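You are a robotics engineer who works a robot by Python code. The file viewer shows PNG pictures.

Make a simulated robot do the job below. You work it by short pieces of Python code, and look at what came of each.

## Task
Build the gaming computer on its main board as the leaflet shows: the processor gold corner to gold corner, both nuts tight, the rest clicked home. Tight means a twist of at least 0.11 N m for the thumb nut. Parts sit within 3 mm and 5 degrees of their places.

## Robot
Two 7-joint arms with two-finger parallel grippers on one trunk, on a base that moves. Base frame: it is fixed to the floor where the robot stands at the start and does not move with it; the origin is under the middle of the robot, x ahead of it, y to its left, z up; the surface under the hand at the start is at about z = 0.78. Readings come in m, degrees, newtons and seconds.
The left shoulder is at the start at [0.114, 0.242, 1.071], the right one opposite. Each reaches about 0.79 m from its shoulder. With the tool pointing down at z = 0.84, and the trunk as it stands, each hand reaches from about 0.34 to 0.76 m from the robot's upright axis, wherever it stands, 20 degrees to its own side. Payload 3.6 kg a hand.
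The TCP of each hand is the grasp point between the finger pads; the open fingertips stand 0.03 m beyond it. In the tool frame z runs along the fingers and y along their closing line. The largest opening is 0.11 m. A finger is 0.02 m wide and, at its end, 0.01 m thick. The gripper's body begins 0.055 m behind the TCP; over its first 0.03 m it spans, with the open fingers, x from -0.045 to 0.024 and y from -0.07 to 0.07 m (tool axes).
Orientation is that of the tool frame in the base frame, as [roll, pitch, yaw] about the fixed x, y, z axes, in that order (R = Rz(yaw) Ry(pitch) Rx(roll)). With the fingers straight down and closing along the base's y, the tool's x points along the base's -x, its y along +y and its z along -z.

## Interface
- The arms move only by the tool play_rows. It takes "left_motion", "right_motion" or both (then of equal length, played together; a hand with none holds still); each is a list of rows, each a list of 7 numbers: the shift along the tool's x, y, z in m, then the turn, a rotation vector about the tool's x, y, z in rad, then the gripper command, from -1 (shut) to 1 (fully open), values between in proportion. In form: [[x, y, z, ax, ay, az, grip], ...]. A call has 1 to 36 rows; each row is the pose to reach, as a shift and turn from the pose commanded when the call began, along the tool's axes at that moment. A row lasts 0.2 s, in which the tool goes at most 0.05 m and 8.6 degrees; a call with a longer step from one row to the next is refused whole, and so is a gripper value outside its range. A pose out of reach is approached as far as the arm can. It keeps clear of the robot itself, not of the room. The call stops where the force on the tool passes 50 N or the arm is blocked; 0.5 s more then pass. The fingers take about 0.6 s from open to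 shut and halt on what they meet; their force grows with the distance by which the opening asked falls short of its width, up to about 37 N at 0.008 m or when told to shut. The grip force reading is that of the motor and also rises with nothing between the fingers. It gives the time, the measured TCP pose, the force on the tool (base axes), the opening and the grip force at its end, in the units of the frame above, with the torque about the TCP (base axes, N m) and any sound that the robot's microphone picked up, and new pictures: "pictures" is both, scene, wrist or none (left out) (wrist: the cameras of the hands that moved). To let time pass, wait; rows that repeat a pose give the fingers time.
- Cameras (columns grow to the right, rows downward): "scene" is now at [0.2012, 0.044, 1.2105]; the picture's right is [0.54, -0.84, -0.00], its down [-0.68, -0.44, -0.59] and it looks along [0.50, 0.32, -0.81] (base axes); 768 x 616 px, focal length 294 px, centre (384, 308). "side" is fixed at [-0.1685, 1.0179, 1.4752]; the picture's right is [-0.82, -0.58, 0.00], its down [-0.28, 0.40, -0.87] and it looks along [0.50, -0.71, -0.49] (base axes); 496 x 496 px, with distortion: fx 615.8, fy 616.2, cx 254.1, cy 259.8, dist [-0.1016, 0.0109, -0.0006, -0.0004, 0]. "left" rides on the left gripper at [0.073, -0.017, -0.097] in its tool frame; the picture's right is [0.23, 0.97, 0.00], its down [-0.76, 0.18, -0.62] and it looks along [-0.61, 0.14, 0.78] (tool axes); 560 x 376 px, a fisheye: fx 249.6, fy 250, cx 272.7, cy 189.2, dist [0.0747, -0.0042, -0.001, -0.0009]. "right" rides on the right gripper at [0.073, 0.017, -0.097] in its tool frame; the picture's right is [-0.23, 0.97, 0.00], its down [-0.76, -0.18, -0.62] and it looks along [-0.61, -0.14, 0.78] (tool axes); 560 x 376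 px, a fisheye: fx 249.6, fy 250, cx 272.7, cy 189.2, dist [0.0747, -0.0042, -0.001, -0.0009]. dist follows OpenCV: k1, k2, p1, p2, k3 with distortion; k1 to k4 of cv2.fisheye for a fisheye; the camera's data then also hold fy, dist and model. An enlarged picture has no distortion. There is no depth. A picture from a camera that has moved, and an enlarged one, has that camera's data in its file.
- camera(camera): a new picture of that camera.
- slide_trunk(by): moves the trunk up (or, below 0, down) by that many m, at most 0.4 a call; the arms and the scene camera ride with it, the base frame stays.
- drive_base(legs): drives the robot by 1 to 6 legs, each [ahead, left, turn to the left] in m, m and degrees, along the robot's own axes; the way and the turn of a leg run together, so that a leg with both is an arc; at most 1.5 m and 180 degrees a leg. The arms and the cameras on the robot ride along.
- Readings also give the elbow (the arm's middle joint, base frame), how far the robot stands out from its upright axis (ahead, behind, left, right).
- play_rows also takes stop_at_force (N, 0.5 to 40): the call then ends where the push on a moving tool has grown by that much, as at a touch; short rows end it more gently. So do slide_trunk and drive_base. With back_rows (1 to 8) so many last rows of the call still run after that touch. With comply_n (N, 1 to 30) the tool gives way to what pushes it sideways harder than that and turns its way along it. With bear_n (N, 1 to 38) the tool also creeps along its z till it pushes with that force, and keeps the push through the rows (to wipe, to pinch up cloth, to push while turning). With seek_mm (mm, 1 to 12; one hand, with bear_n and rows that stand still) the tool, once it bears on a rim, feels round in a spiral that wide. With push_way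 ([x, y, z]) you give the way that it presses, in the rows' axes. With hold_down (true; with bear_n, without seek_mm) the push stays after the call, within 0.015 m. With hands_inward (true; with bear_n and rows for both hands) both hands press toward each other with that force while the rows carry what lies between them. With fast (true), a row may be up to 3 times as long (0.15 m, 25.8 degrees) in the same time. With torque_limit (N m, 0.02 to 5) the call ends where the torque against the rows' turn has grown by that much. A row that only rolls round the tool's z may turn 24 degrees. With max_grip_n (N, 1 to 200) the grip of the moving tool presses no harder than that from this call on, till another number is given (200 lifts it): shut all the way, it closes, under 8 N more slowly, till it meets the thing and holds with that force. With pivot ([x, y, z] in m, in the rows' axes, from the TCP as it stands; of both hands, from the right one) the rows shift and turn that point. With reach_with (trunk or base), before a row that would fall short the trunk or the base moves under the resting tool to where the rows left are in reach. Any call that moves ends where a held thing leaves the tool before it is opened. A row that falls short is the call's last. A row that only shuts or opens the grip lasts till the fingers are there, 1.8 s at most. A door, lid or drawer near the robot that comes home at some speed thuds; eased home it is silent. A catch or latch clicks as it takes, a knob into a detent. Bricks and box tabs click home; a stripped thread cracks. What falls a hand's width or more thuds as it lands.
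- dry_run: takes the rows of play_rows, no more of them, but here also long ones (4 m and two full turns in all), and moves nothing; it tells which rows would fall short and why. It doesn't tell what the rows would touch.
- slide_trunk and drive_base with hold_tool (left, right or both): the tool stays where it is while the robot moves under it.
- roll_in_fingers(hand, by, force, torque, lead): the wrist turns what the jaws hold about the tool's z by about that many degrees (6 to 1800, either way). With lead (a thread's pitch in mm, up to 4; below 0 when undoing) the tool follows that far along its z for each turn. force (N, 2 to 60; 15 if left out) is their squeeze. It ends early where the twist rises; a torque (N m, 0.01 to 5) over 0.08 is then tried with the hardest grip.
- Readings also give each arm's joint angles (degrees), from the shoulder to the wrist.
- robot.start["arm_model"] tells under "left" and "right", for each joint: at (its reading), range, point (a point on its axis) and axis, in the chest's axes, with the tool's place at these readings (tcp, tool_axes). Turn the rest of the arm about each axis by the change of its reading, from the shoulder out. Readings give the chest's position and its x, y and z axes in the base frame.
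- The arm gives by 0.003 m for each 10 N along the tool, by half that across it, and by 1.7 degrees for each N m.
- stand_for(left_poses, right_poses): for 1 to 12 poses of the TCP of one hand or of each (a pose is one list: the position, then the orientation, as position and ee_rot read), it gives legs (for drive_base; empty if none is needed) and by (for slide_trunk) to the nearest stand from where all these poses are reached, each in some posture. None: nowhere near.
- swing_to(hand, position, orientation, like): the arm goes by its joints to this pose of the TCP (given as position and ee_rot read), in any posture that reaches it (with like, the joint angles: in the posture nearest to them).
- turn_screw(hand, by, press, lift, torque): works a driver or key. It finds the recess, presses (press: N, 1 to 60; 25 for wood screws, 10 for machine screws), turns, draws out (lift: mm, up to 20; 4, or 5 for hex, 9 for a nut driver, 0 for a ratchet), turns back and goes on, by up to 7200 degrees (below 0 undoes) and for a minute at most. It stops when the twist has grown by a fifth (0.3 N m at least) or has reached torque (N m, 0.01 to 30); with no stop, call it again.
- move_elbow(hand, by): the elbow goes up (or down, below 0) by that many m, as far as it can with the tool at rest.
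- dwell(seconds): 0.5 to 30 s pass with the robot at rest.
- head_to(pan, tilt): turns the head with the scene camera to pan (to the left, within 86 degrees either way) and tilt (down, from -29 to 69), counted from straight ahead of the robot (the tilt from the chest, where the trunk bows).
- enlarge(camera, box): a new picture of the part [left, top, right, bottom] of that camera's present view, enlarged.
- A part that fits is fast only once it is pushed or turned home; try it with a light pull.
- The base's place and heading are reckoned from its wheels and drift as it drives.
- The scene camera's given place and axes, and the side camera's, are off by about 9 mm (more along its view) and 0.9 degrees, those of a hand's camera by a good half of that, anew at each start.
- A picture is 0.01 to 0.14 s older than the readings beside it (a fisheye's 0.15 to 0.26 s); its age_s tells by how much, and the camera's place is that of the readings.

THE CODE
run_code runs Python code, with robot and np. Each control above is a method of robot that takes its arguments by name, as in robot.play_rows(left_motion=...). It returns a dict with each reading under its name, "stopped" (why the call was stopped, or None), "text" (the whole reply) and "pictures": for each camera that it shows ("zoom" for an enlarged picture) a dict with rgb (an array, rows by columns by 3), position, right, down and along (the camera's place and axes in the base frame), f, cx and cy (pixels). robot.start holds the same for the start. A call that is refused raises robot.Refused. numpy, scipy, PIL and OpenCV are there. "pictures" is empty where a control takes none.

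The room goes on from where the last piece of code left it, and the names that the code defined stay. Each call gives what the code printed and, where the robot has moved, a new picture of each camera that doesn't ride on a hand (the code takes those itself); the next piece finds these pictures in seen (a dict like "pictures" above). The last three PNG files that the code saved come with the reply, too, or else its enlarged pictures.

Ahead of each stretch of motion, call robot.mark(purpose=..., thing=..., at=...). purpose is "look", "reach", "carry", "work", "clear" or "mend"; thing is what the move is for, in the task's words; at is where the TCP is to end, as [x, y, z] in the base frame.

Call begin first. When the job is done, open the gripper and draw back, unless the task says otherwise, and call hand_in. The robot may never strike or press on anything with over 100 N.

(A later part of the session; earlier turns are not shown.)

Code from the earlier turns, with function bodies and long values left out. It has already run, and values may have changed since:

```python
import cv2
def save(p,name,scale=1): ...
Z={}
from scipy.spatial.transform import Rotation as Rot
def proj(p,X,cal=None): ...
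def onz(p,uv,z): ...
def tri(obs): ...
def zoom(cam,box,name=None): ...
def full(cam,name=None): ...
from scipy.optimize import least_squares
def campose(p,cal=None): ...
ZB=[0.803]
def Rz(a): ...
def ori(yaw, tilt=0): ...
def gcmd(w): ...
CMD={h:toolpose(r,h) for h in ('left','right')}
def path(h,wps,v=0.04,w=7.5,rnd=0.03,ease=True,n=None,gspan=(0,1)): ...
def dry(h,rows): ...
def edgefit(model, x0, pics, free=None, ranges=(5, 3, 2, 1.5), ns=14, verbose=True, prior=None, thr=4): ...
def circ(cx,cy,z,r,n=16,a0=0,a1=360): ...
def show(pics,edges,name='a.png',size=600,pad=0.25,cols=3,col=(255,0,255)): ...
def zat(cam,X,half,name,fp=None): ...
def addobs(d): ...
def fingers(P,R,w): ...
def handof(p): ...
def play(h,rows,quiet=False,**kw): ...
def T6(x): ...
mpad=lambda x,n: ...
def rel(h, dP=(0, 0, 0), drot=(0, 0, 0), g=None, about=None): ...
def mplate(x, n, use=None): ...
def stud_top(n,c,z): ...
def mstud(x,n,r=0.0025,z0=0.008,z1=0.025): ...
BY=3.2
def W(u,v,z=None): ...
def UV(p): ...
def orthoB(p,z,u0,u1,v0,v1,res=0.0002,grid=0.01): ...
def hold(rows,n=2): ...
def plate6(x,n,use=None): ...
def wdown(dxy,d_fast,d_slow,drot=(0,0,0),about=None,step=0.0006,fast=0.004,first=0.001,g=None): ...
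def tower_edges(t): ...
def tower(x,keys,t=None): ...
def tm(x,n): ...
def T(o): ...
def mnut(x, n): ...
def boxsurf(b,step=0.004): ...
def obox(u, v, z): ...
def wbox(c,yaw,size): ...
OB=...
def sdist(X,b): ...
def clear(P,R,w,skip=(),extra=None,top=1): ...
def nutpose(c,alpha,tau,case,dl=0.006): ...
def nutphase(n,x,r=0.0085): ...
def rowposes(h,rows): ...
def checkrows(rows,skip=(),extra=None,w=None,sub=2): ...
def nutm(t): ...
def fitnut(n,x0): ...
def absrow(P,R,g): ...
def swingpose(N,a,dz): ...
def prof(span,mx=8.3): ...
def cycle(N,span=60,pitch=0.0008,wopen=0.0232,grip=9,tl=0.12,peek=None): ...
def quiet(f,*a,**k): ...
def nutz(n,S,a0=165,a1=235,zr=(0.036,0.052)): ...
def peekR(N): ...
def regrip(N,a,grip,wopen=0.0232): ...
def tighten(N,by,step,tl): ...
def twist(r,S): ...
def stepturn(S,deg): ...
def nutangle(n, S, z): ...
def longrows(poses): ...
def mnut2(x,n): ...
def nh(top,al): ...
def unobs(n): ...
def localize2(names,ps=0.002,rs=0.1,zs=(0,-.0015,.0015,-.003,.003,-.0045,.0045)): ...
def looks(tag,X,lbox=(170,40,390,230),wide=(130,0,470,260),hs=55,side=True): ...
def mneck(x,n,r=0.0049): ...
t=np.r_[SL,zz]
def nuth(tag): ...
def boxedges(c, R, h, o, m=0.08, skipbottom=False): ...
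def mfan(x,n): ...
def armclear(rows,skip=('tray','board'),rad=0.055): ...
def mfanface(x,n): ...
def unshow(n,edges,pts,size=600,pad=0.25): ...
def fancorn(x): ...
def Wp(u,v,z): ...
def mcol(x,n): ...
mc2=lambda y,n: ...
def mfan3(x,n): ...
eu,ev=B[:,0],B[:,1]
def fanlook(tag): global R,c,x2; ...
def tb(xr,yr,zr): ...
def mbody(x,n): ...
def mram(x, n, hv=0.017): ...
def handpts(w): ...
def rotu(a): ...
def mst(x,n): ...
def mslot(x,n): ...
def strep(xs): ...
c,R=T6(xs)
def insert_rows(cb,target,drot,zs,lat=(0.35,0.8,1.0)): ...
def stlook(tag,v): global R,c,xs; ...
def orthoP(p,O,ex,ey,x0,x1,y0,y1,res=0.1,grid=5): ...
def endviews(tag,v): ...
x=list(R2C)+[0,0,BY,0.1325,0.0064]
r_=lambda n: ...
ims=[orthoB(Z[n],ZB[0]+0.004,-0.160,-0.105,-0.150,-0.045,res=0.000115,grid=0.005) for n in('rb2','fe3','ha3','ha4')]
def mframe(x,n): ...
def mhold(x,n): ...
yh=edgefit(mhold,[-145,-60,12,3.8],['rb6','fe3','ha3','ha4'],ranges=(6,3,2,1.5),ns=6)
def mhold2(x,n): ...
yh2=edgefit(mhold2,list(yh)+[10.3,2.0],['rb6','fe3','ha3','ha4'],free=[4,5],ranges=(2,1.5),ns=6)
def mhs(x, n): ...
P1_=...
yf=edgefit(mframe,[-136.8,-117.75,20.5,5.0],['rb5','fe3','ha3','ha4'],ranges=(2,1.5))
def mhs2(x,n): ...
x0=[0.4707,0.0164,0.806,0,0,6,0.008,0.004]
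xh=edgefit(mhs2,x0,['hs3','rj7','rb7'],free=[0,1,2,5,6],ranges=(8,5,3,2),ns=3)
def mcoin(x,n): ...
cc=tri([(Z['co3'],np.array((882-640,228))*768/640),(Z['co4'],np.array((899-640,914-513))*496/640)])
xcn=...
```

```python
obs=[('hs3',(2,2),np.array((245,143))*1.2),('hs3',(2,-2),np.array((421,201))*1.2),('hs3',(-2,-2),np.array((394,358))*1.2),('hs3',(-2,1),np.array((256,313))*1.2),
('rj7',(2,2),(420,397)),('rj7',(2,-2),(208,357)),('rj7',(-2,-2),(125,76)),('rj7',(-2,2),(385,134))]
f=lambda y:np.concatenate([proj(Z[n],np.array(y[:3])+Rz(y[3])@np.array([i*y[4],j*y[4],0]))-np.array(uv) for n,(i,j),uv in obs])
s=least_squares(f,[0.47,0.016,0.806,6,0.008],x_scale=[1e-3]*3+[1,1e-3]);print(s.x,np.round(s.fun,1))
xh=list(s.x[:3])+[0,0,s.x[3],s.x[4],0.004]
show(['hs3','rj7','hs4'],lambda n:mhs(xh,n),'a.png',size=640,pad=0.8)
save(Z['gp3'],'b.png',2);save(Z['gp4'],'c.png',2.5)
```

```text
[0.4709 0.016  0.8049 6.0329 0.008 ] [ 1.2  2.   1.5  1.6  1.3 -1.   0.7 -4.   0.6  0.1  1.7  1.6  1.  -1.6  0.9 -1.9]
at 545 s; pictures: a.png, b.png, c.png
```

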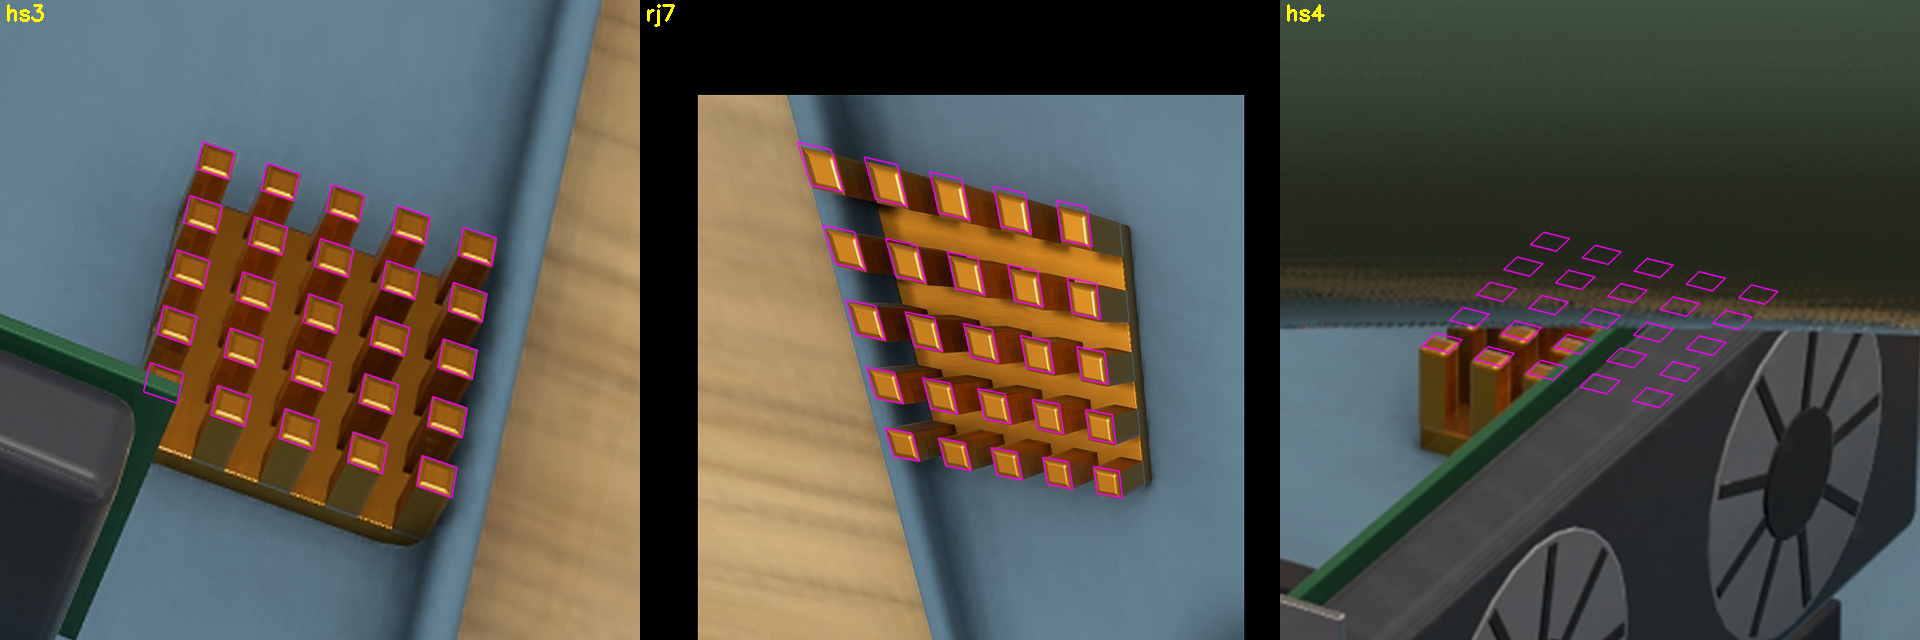

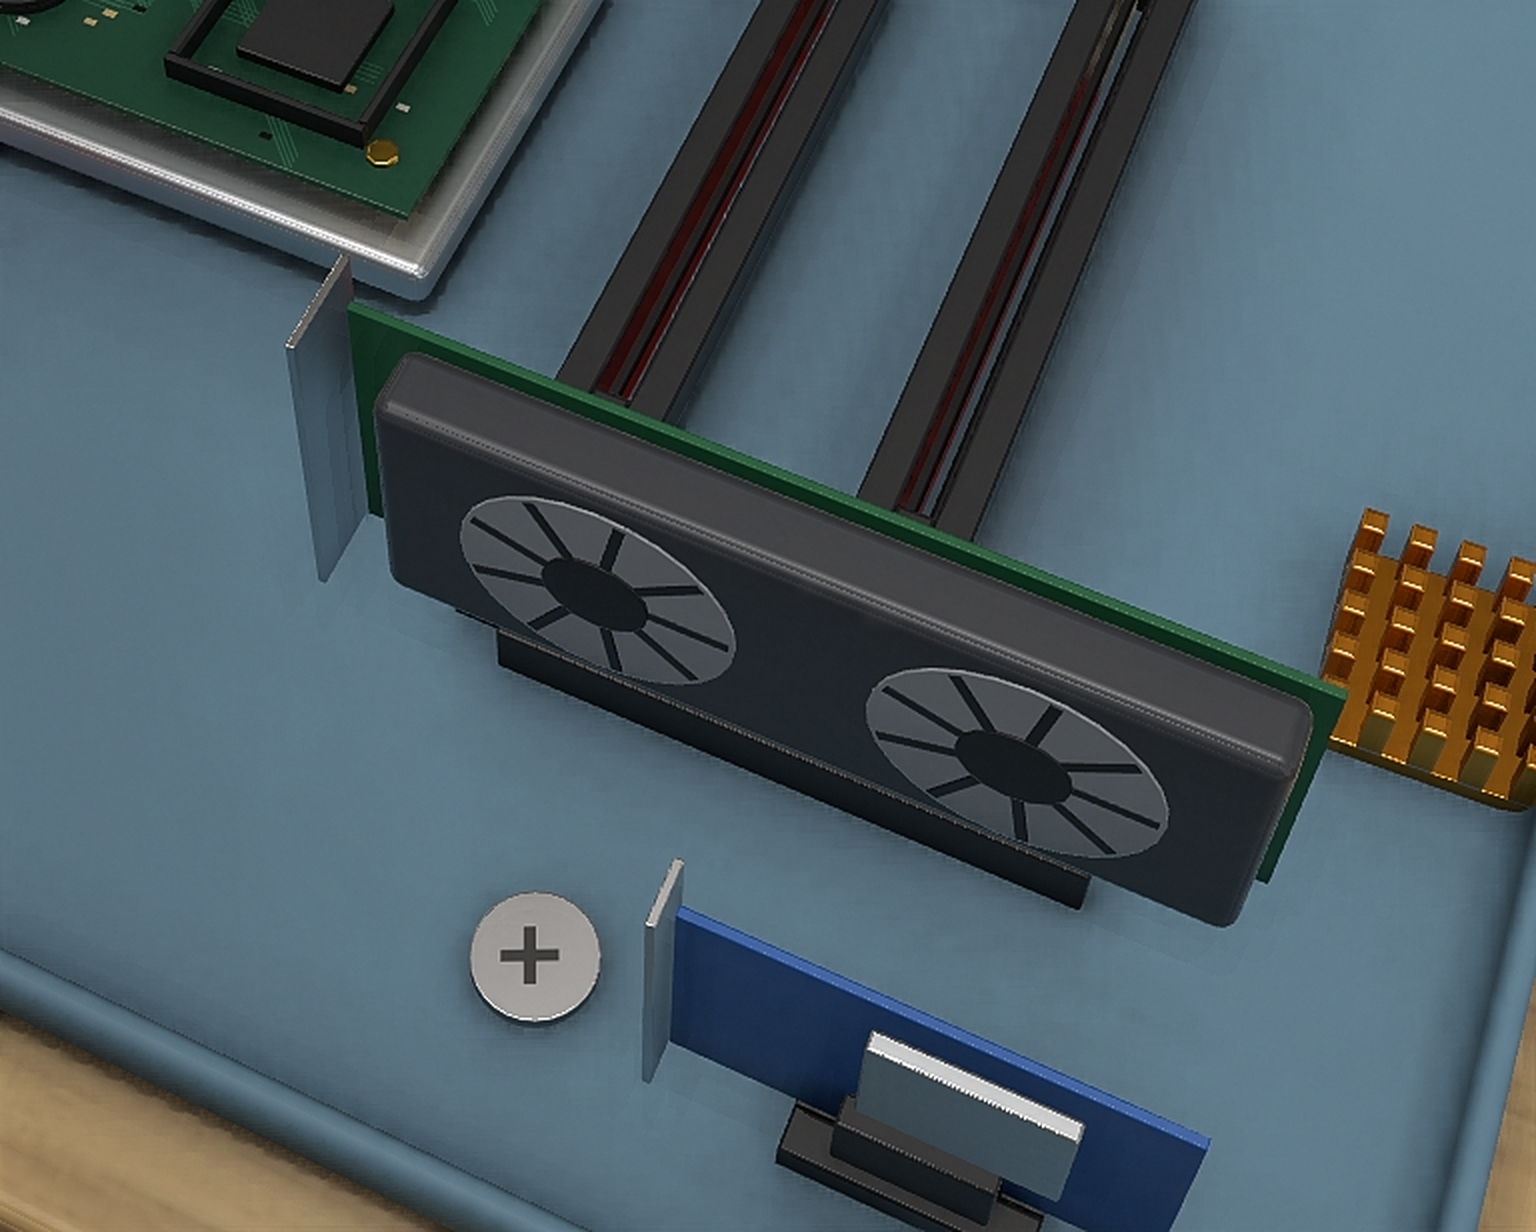

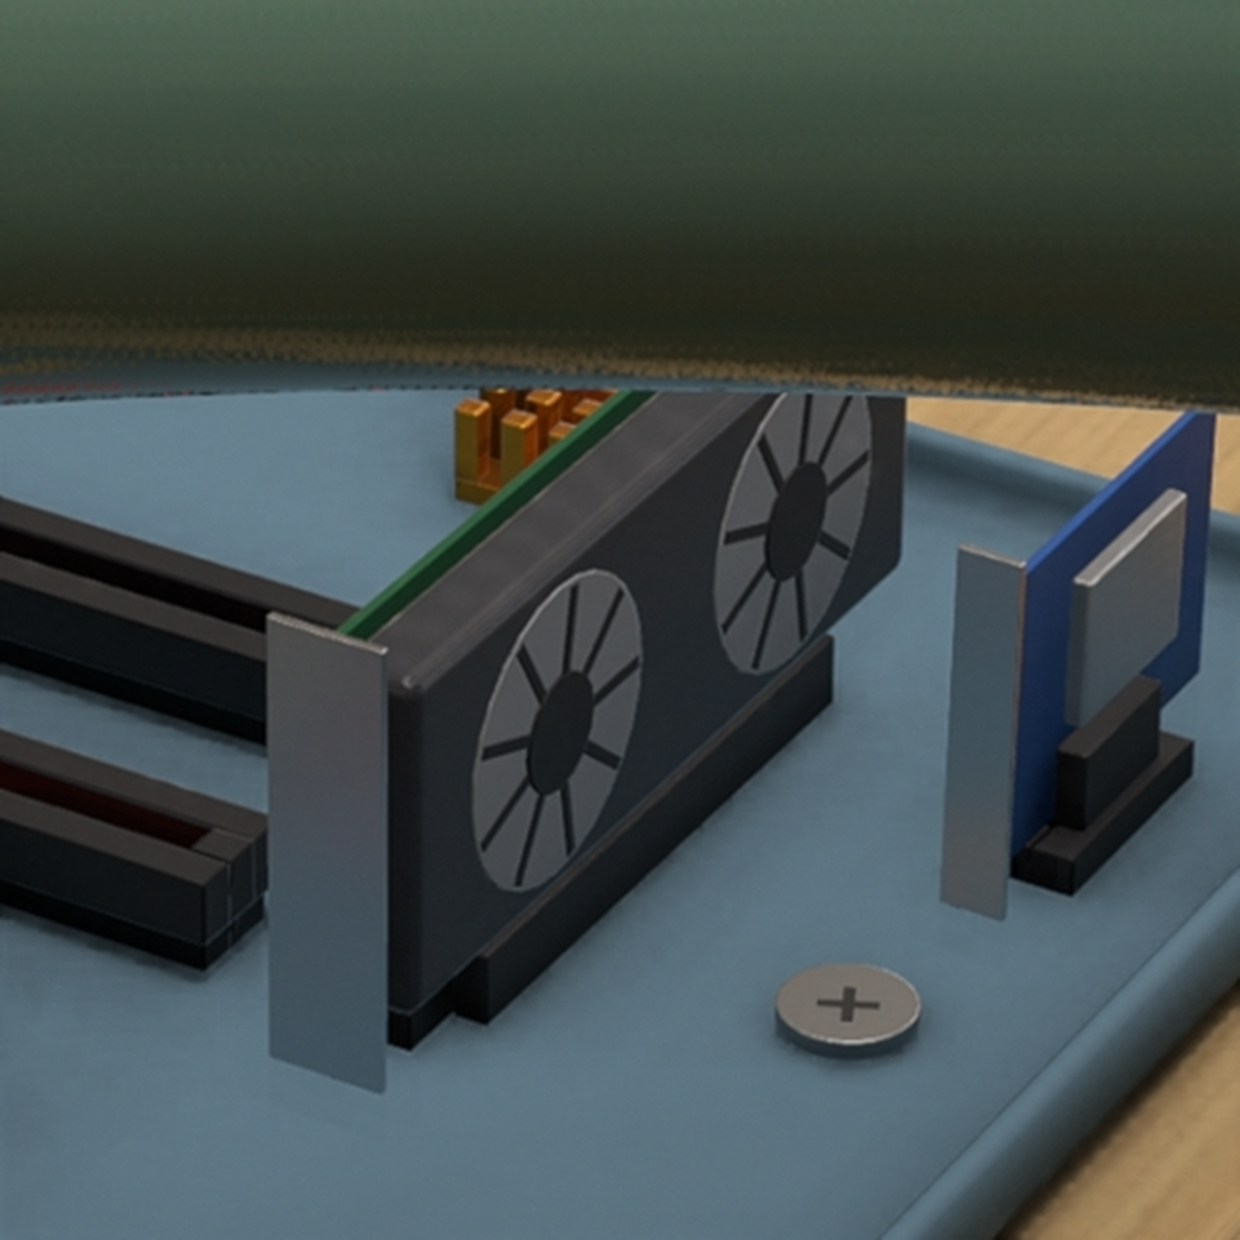

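```python
T2=lambda a,b:tri([(Z['gp3'],np.array(a)/2),(Z['gp4'],np.array(b)/2.5)])
K={}
for k,a,b in(('g_tf',(345,256),(272,616)),('g_tn',(290,347),(385,650)),('g_bn',(322,583),(383,1093)),('g_sh',(385,405),(407,683)),('w_tf',(680,860),(961,546)),('w_tn',(649,927),(1024,567)),('w_bn',(648,1082),(1005,919)),('w_c1',(868,1047),(1088,585)),('w_c2',(1080,1141),(1185,493)),('gh1',(500,663),(487,1023)),('gh2',(1080,910),(833,702)),('wh1',(777,1162),(1072,893))):
    X,e=T2(a,b);K[k]=X;print(k,X,np.round(np.r_[UV(X)*1000,(X[2]-0.788)*1000],1),np.round(e[0]*1000,1))
for k,a,z in(('g_p0',(352,305),0.856),('g_p1',(1345,692),0.856),('w_p0',(678,910),0.843),('w_p1',(1209,1143),0.843)):
    X=onz(Z['gp3'],np.array(a)/2,z);K[k]=X;print(k,X,np.round(UV(X)*1000,1))
print('coin',UV(xcn)*1000,'hs',UV(xh)*1000)
save(orthoB(Z['gp3'],0.788,-0.32,-0.1,-0.40,-0.12,res=0.0002),'a.png')
```

```text
g_tf [0.4165 0.1848 0.8656] [-211.5 -166.6   77.6] 0.2
g_tn [0.399  0.1837 0.8656] [-229.  -166.8   77.6] 0.0
g_bn [0.3995 0.1839 0.7957] [-228.5 -166.6    7.7] 0.1
g_sh [0.404  0.1712 0.8524] [-224.8 -179.5   64.4] 0.1
w_tf [0.3608 0.1006 0.8534] [-271.9 -247.6   65.4] 0.1
w_tn [0.351  0.1003 0.8531] [-281.7 -247.4   65.1] 0.1
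w_bn [0.3523 0.0999 0.7957] [-280.4 -247.8    7.7] 0.1
w_c1 [0.3576 0.0704 0.8333] [-276.7 -277.6   45.3] 0.0
w_c2 [0.3591 0.0409 0.8335] [-276.9 -307.1   45.5] 0.1
gh1 [0.4035 0.1528 0.7886] [-226.3 -197.8    0.6] 0.1
gh2 [0.4089 0.0536 0.7882] [-226.4 -297.2    0.2] 0.1
wh1 [0.3533 0.0793 0.7886] [-280.5 -268.5    0.6] 0.0
g_p0 [0.415  0.1833 0.856 ] [-213.1 -168. ]
g_p1 [0.4236 0.0299 0.856 ] [-213.1 -321.8]
w_p0 [0.3588 0.0996 0.843 ] [-273.9 -248.5]
w_p1 [0.363  0.0262 0.843 ] [-273.8 -322. ]
coin [-268.6718 -224.2023] hs [-166.5956 -338.2123]
at 545 s; pictures: a.png
```

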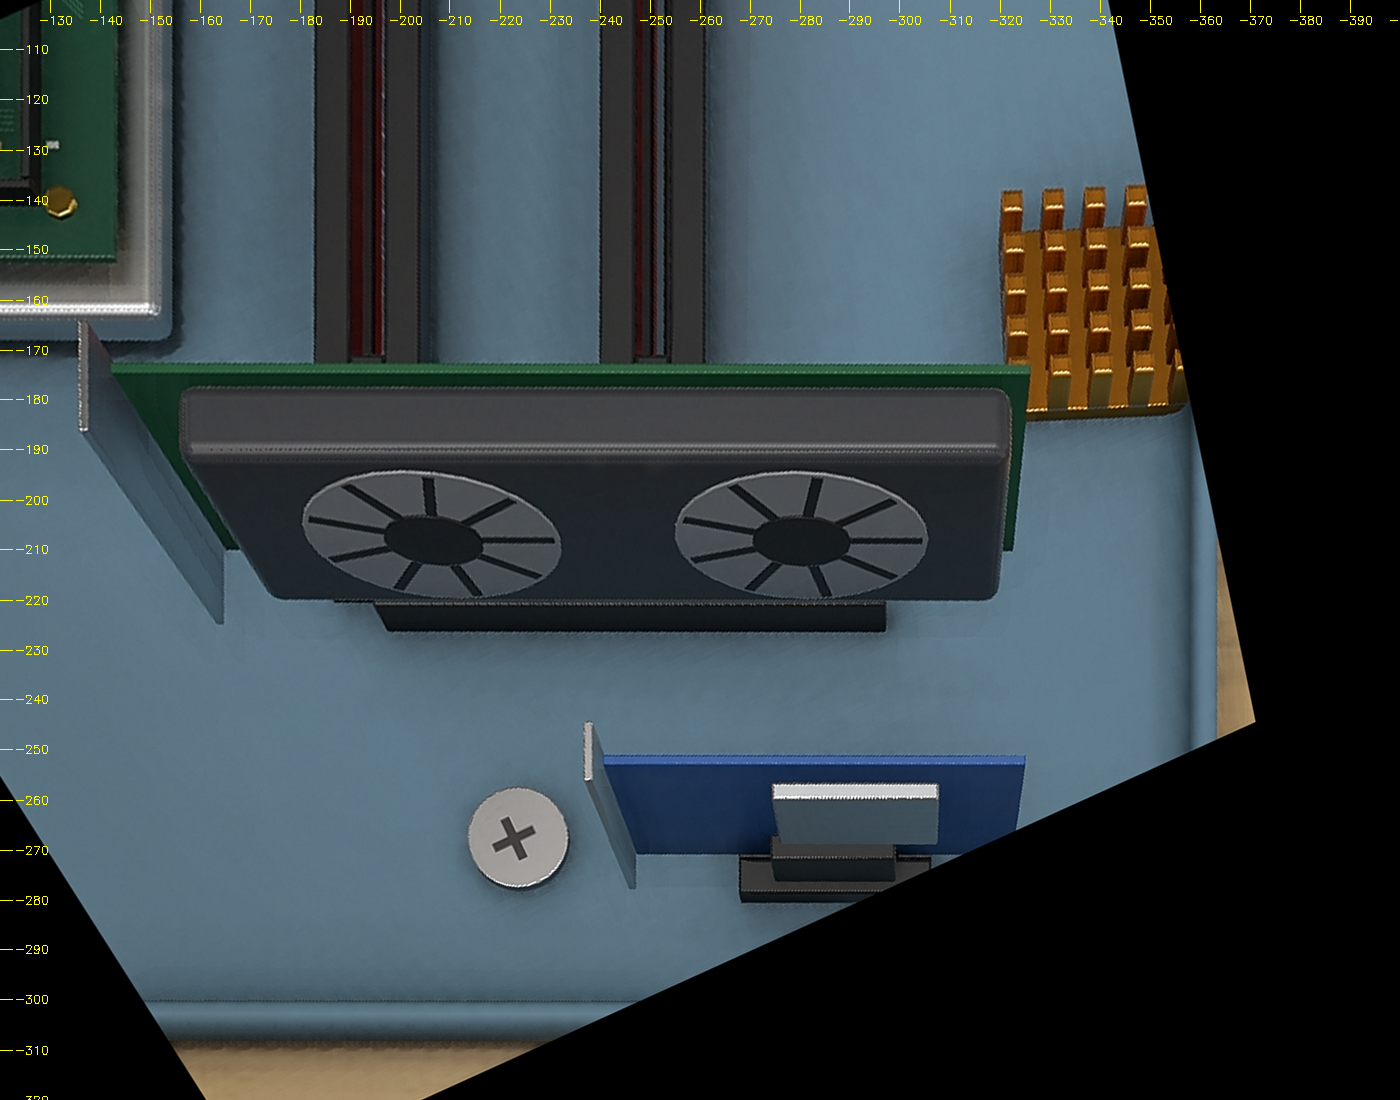

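```python
zt=(0.788-ZB[0])*1000
OB['gpu']=obox((-226.3,-212.2),(-322,-167),(zt,zt+68));OB['gpub']=obox((-229.2,-211.3),(-167.5,-166),(zt+7,zt+77.8))
OB['wifi']=obox((-278,-272.8),(-322,-248),(zt,zt+55.5));OB['wifib']=obox((-282,-271.7),(-248.3,-246.8),(zt+7,zt+65.5))
OB['rimF']=obox((-308,-300.5),(-360,110),(zt,zt+7));OB['rimR']=obox((-308,130),(-364,-357.5),(zt,zt+7))
OB['tray']=obox((-305,130),(-360,110),(zt-10,zt))
OB['frame']=obox((-157.3,-116.3),(-138.3,-97.3),(0,5.2));OB['holder']=obox((-157,-132.6),(-72,-47.6),(0,3.5))
OB['hs']=wbox((0.4709,0.016,0.7965),6.03,(0.036,0.036,0.017))
HC=np.array(xh[:3]);Rhs=ori(6.03-90)
Phs=HC+[0,0,-0.0120+0.03]-Rhs@np.array([-0.0005,0.0004,0])
r=play('left',[rel('left',g=gcmd(0.0135))],quiet=True)
Ph,Rh=looks('rn',Wp(2,-126,25),lbox=(230,10,350,140),wide=(130,10,420,260),hs=50);CMD['left']=(Ph,Rh);P0,R0=CMD['left']
wps=[(P0+[0,0,0.030],R0),(P0+[0,0,0.040]-ev*0.045-eu*0.025,ori(-10),gcmd(0.02)),(Phs+[0.012,0.01,0.06],ori(-80),gcmd(0.047)),(Phs+[0,0,0.028],Rhs),(Phs,Rhs)]
rows=hold(path('left',wps,v=0.03,w=8,rnd=0.012),2);checkrows(rows);armclear(rows);dry('left',rows)
print(clear(Phs,Rhs,0.047,top=5))
```

```text
rn1 5 matched 5 shift mm [0.01 0.02] | rn2 22 matched 22 shift mm [-0.01 -0.04] | localized ['rn1', 'rn2'] [ 0.16 -0.4   0.64] [ 0.052 -0.064  0.02 ] rms 0.11
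rn3 35 matched 35 shift mm [0.65 0.57] | localized ['rn3'] [-0.77 -0.45  0.34] [0.009 0.05  0.071] rms 0.04
rn4 23 matched 23 shift mm [-0.02  0.04] | localized ['rn4'] [-0.51 -0.04 -0.66] [-0.002  0.011  0.077] rms 0.08
hand [0.6266 0.2362 0.863 ] hand-cmd [ 0.1  -1.35  0.21] [-0.    0.24  0.15]
18 rows; nearest: [((1.8, 'tips', 'ram2'), 1.5), ((4.9, 'tips', 'tray'), 16.0), ((5.1, 'tips', 'hs'), 15.0), ((8.2, 'fingers', 'gpu'), 14.5)]
arm nearest (59, 'fan', 0) end q [  87.   16.  -80.  101.  115. -121.   40.] elbow [0.408 0.297 0.982]
every row is in reach
[(4.9, 'tips', 'tray'), (5.1, 'tips', 'hs'), (7.6, 'tips', 'rimR'), (8.0, 'fingers', 'gpu'), (12.0, 'fingers', 'hs')]
at 546 s; pictures: scene, side, 732_zoom.png, 733_zoom.png, 734_zoom.png
```

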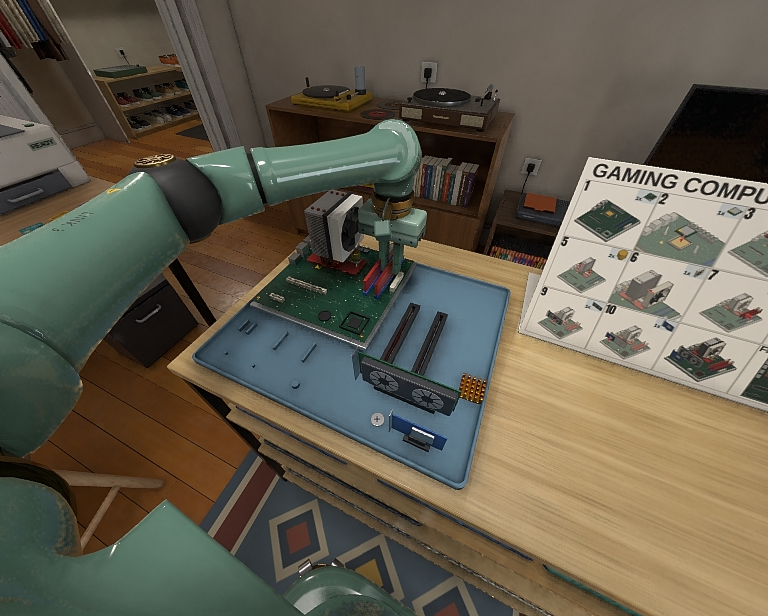

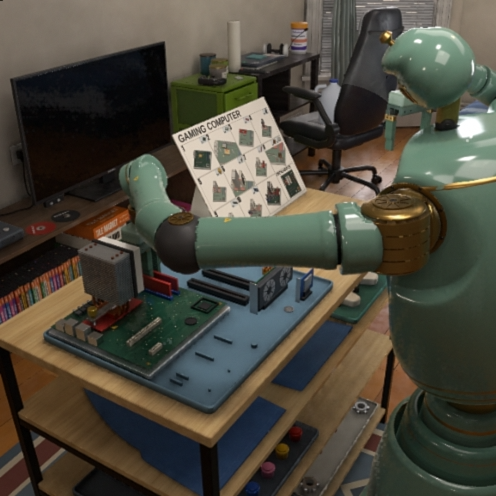

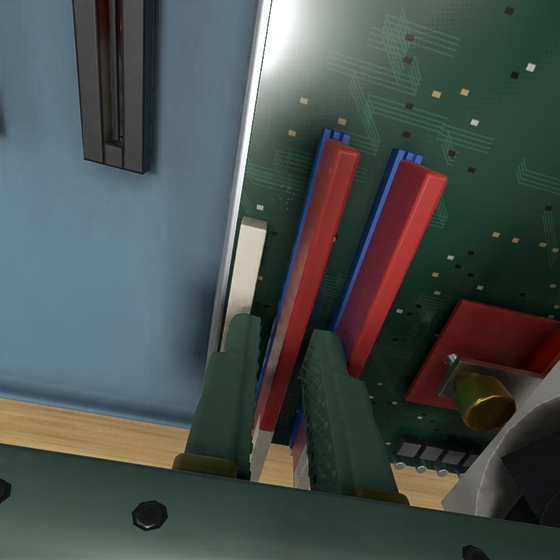

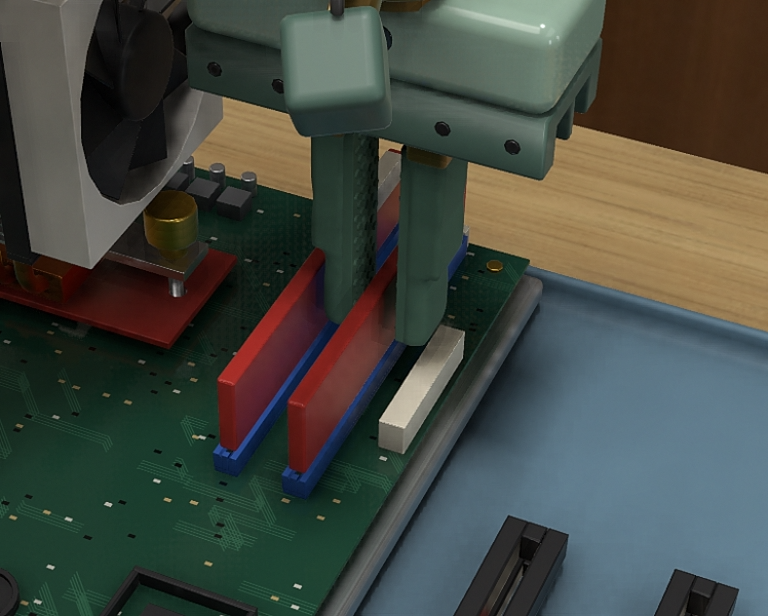

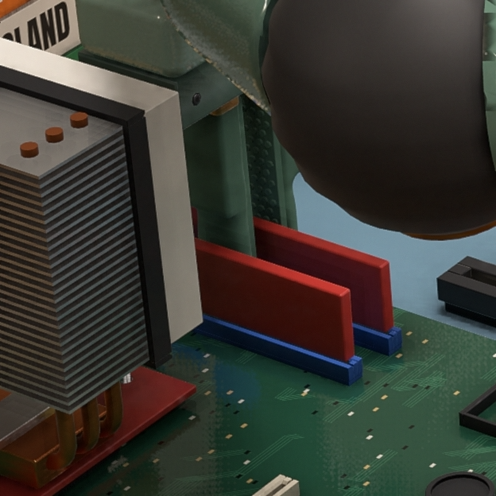

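```python
wps=[(P0+[0,0,0.032]+ev*0.0005,R0),(P0+[0,0,0.042]-ev*0.045-eu*0.025,ori(-10),gcmd(0.02)),(Phs+[0.012,0.008,0.06],ori(-80),gcmd(0.048)),(Phs+[0,0,0.028],Rhs),(Phs+[0,0,0.001],Rhs)]
rows=hold(path('left',wps,v=0.03,w=8,rnd=0.010),2)
robot.mark(purpose='reach',thing='chipset heatsink',at=[float(a) for a in Phs])
r=play('left',rows)
zoom('left',[200,80,360,230],'hc1');Ph,Rh=handof(Z['hc1']);print((Ph-CMD['left'][0])*1000)
zat('scene',HC+[0,0,0.01],35,'hc3')
show(['hc1','hc3'],lambda n:mhs(xh,n)+fingers(Ph,Rh,0.048),'a.png',size=900,pad=0.2);save(full('left','hc0'),'b.png',2)
```

```text
t 549.6 stop: None | pos [0.4723, 0.0172, 0.823] rot [179.7, 0.2, 96.2] F [-0.1, 0.4, 0.4] T [0.02, 0.02, 0.03] w 0.0476 gf 0.0 q [86.0, 15.7, -80.0, 101.2, 113.9, -121.0, 40.3]
    left joints allow a turn about the tool's z of: [230.0, -140.0] / left_mean force: [0.12, 0.37, -0.33]
    cmd [0.4705 0.0165 0.8239] meas-cmd mm [ 1.8  0.7 -0.9] deg [-0.17 -0.32  0.17]
[0.4177 1.4147 0.1678]
at 550 s; pictures: scene, side, a.png, b.png
```

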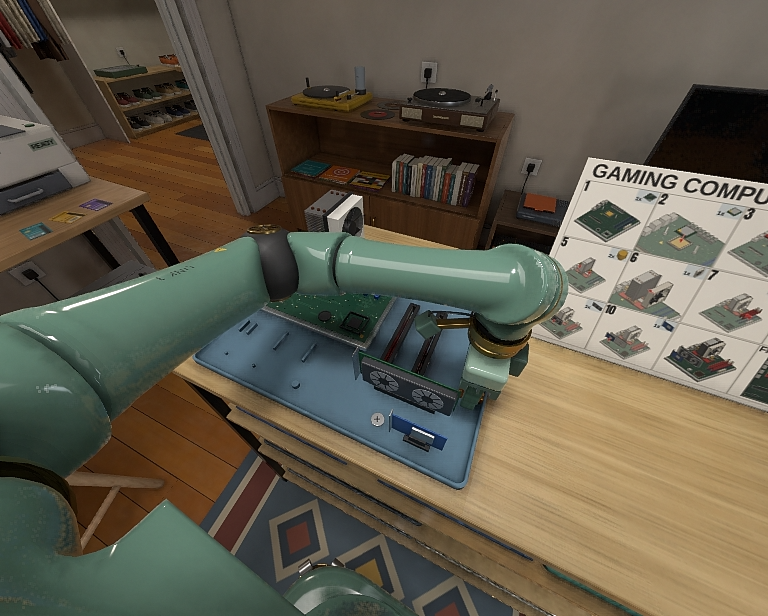

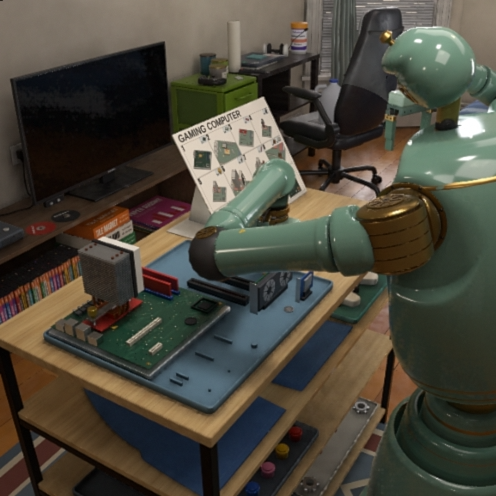

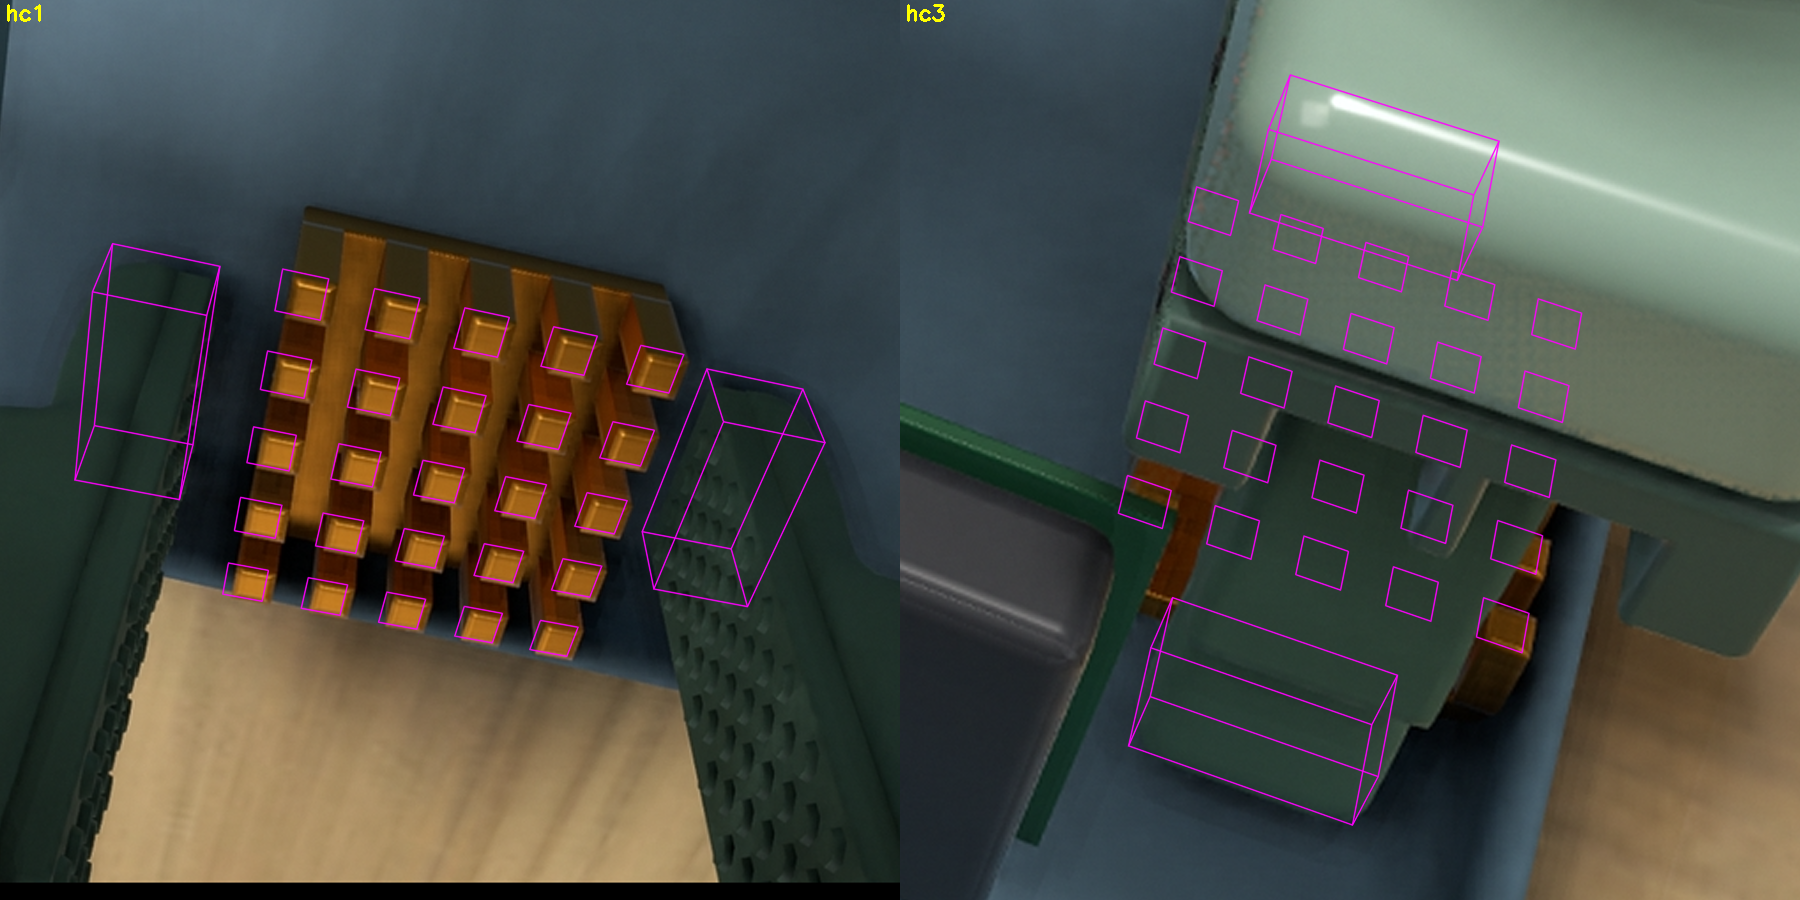

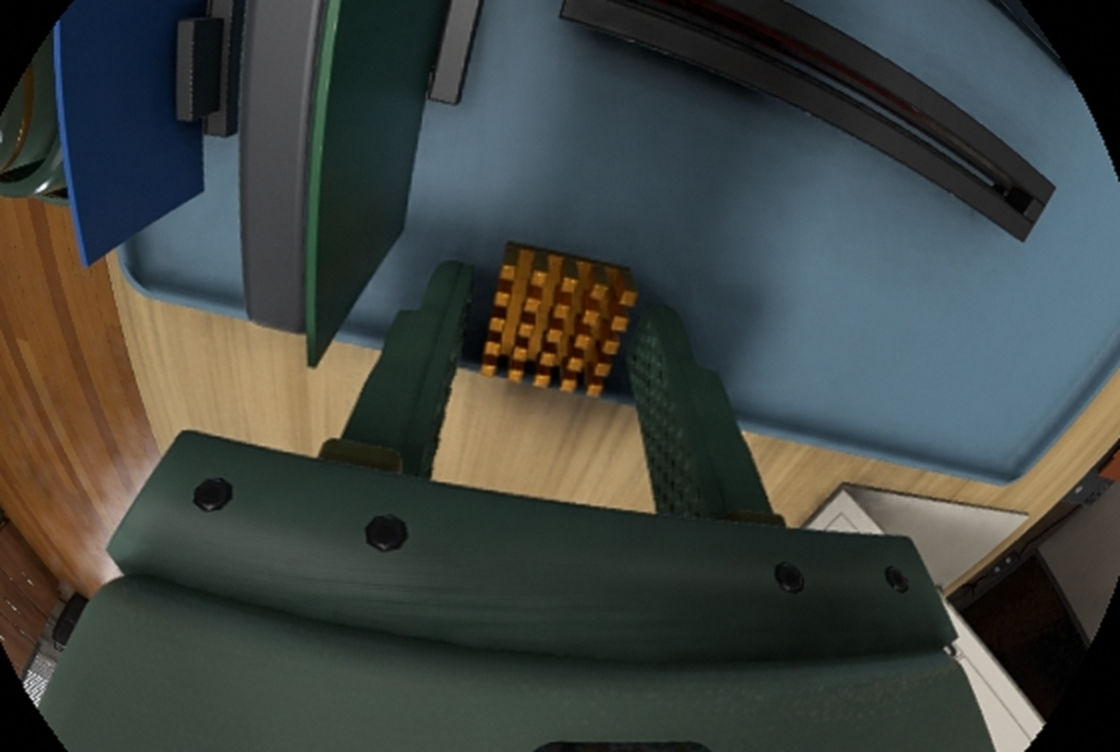

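```python
def mhs3(x,n):
    c,R=T6(x);p,w=0.008,0.00185;o=R.T@(campose(Z[n])[0]-c);sx,sy=-np.sign(o[0]),-np.sign(o[1]);E=[];h=0.018;H=0.0168
    P=lambda a,b,d=0:c+R@np.array([a,b,d])
    for k in range(-2,3):
        if abs(o[0])>0.03: E.append((P(sx*(2*p+w),k*p-.001),P(sx*(2*p+w),k*p+.001)))
        E.append((P(k*p-.001,sy*(2*p+w)),P(k*p+.001,sy*(2*p+w))))
    E+=[(P(-h*.9+k*h*.6,-sy*h,-H),P(-h*.3+k*h*.6,-sy*h,-H)) for k in range(3)]
    if abs(o[0])>0.03: E+=[(P(-sx*h,-h*.9+k*h*.6,-H),P(-sx*h,-h*.3+k*h*.6,-H)) for k in range(3)]
    else: E+=[(P(s*h,-sy*h,-H+.0005),P(s*h,-sy*h,-.002)) for s in(1,-1)]
    return E
x=edgefit(mhs3,list(xh[:3])+[0,0,6.03],['hc1'],free=[0,1,2,5],ranges=(6,4,2,1.5),ns=5)
show(['hc1'],lambda n:mhs3(x,n),'a.png',size=700,pad=0.4)
c,R=T6(x);t=Rh.T@(c-Ph);print('in tool',t*1000,np.degrees(Rot.from_matrix(R@(Rh@Rhs.T@Rz(6.03)).T).as_rotvec()))
```

```text
Traceback (most recent call last):
  File "code161", line 11, in <module>
    x=edgefit(mhs3,list(xh[:3])+[0,0,6.03],['hc1'],free=[0,1,2,5],ranges=(6,4,2,1.5),ns=5)
  File "code20", line 29, in edgefit
    s=least_squares(res,x[free],loss='cauchy',f_scale=max(0.5,rg/4),x_scale='jac');x[free]=s.x
  File "code20", line 25, in res
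    xx=x.copy();xx[free]=y;out=[(((proj(Z[n],pts(xx,n)[0])-q)*nr).sum(1))[ok] for n,ok,q,nr in data]
                                   ~~~~~~~~~~~~~~~~~~~~~~~^~
ValueError: operands could not be broadcast together with shapes (80,2) (50,2)
at 550 s; pictures: none, as the robot has not moved
```

```python
def mhs3(x,n):
    c,R=T6(x);p,w=0.008,0.00185;o=R.T@(campose(Z[n])[0]-c);sx,sy=-np.sign(o[0]),-np.sign(o[1]);E=[];h=0.018;H=0.0168;far=Z[n]['cam']!='left'
    P=lambda a,b,d=0:c+R@np.array([a,b,d])
    for k in range(-2,3):
        if far: E.append((P(sx*(2*p+w),k*p-.001),P(sx*(2*p+w),k*p+.001)))
        E.append((P(k*p-.001,sy*(2*p+w)),P(k*p+.001,sy*(2*p+w))))
    E+=[(P(-h*.9+k*h*.6,-sy*h,-H),P(-h*.3+k*h*.6,-sy*h,-H)) for k in range(3)]
    if far: E+=[(P(-sx*h,-h*.9+k*h*.6,-H),P(-sx*h,-h*.3+k*h*.6,-H)) for k in range(3)]
    else: E+=[(P(s*h,-sy*h,-H+.0005),P(s*h,-sy*h,-.002)) for s in(1,-1)]*2
    return E
x=edgefit(mhs3,list(xh[:3])+[0,0,6.03],['hc1'],free=[0,1,2,5],ranges=(6,4,2,1.5),ns=5)
show(['hc1'],lambda n:mhs3(x,n),'a.png',size=700,pad=0.4)
c,R=T6(x);t=Rh.T@(c-Ph);print('in tool',t*1000,np.degrees(Rot.from_matrix(R@(Rh@Rhs.T@Rz(6.03)).T).as_rotvec()))
```

```text
fit [0.4727 0.0144 0.8032 0.     0.     5.7946] {'hc1': (46, 0.07)}
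in tool [-3.6238  1.3104 20.8489] [ 0.0483  0.188  -0.4121]
at 550 s; pictures: a.png
```

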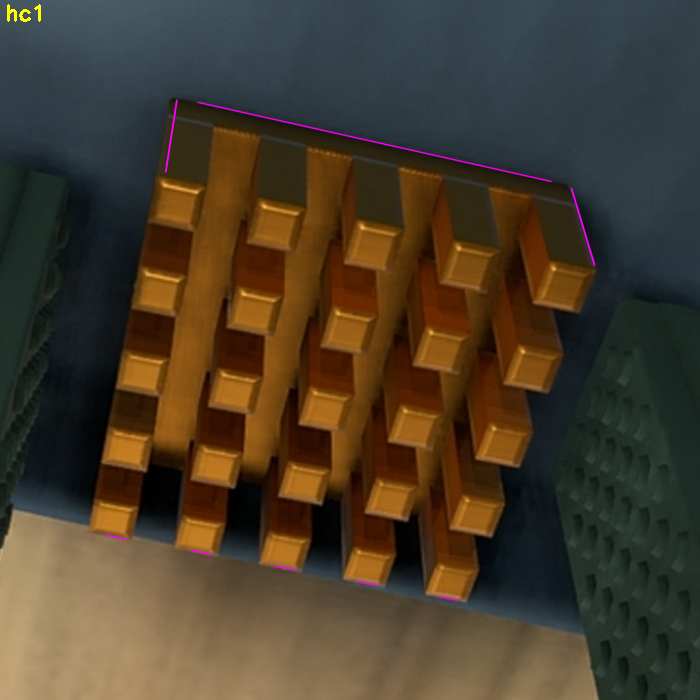

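```python
x=edgefit(mhs3,list(xh[:3])+[0,0,6.03],['hc1'],free=[0,1,5],ranges=(5,3,2,1.5),ns=5)
c,R=T6(x);t=Rh.T@(c-Ph);print(t*1000)
CMD['left']=(Ph,Rh);HT_=np.array([-0.0005,0.0004,0.018]);Rg=ori(5.9-90);Pg=c-Rg@HT_
r=play('left',[absrow(Pg,Rg,gcmd(0.048)),absrow(Pg,Rg,-1.0)],max_grip_n=200)
OB.pop('hs');HX=HT_+boxsurf(((-.018,.018),(-.018,.018),(0,.017)),0.003)
Rb=ori(BY-90);Pq=Wp(-136.85,-117.8,5.2+5+17)-Rb@HT_
wps=[(Pg+[0.002,0.001,0.022],Rg),(Pg+[0.018,0.03,0.045],Rg),(Pq-ev*0.04+[0,0,0.012],Rb),(Pq,Rb)]
rows=hold(path('left',wps,v=0.03,rnd=0.015),2);checkrows(rows,skip=[('held','tray'),('held','rimR')],extra=HX,w=0.036);armclear(rows)
robot.mark(purpose='carry',thing='chipset heatsink',at=[float(a) for a in Pq])
r=play('left',rows)
Ph,Rh=looks('hd',Wp(-137,-118,15),lbox=(200,80,360,230),wide=(130,0,470,260),hs=35)
x=list(Ph+Rh@HT_)+list(Rot.from_matrix(Rh@Rb.T@Rz(BY)).as_euler('xyz',degrees=True))
show(['hd1','hd3','hd4'],lambda n:mhs3(x,n)+mframe(yf,n),'a.png',size=660,pad=0.3)
```

```text
fit [0.4714 0.0158 0.8049 0.     0.     4.5485] {'hc1': (41, 0.31)}
[-2.1573  0.2304 19.1712]
t 550.3 stop: None | pos [0.4716, 0.0175, 0.8217] rot [179.8, 0.1, 95.7] F [-1.0, 1.3, 1.2] T [0.04, 0.03, -0.1] w 0.0346 gf 36.9 q [85.9, 15.4, -80.0, 101.0, 113.9, -121.0, 39.9]
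    left joints allow a turn about the tool's z of: [230.0, -140.0]
    cmd [0.471  0.0162 0.8229] meas-cmd mm [ 0.6  1.3 -1.2] deg [-0.08 -0.21 -0.2 ]
13 rows; nearest: [((5.0, 'held', 'frame'), 11.0), ((8.1, 'tips', 'rimR'), 0.5), ((14.9, 'fingers', 'gpu'), 1.5), ((22.1, 'held', 'board'), 8.0)]
arm nearest (80, 'gpub', 0) end q [  83.   51.  -67.  114.  123. -124.   16.] elbow [0.318 0.469 1.003]
t 553.0 stop: None | pos [0.4895, 0.238, 0.8559] rot [180.0, -0.3, 93.1] F [0.6, 0.3, -0.5] T [0.0, -0.02, 0.0] w 0.0346 gf 37.4 q [82.0, 50.9, -67.4, 113.7, 121.6, -123.9, 15.3]
    left joints allow a turn about the tool's z of: [210.0, -170.0] / left_mean force: [0.1, 0.27, 0.0]
    cmd [0.4879 0.2382 0.8573] meas-cmd mm [ 1.6 -0.2 -1.4] deg [ 0.3   0.02 -0.1 ]
hd1 4 matched 4 shift mm [ 0.   -0.01] | hd2 33 matched 33 shift mm [-0.01  0.01] | localized ['hd1', 'hd2'] [ 0.87 -2.42 -0.57] [ 0.089 -0.008  0.068] rms 0.07
hd3 16 matched 15 shift mm [0.51 0.67] | localized ['hd3'] [-0.74 -0.57  0.16] [-0.008  0.042  0.068] rms 0.1
numpy/_core/fromnumeric.py:3860: RuntimeWarning: Mean of empty slice.
  return _methods._mean(a, axis=axis, dtype=dtype,
numpy/_core/_methods.py:144: RuntimeWarning: invalid value encountered in scalar divide
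  ret = ret.dtype.type(ret / rcount)
hd4 no specks | localized ['hd4'] [0. 0. 0.] [0. 0. 0.] rms nan
hand [0.4898 0.2387 0.8569] hand-cmd [ 1.93  0.51 -0.44] [ 0.25  0.14 -0.14]
at 553 s; pictures: scene, side, a.png
```

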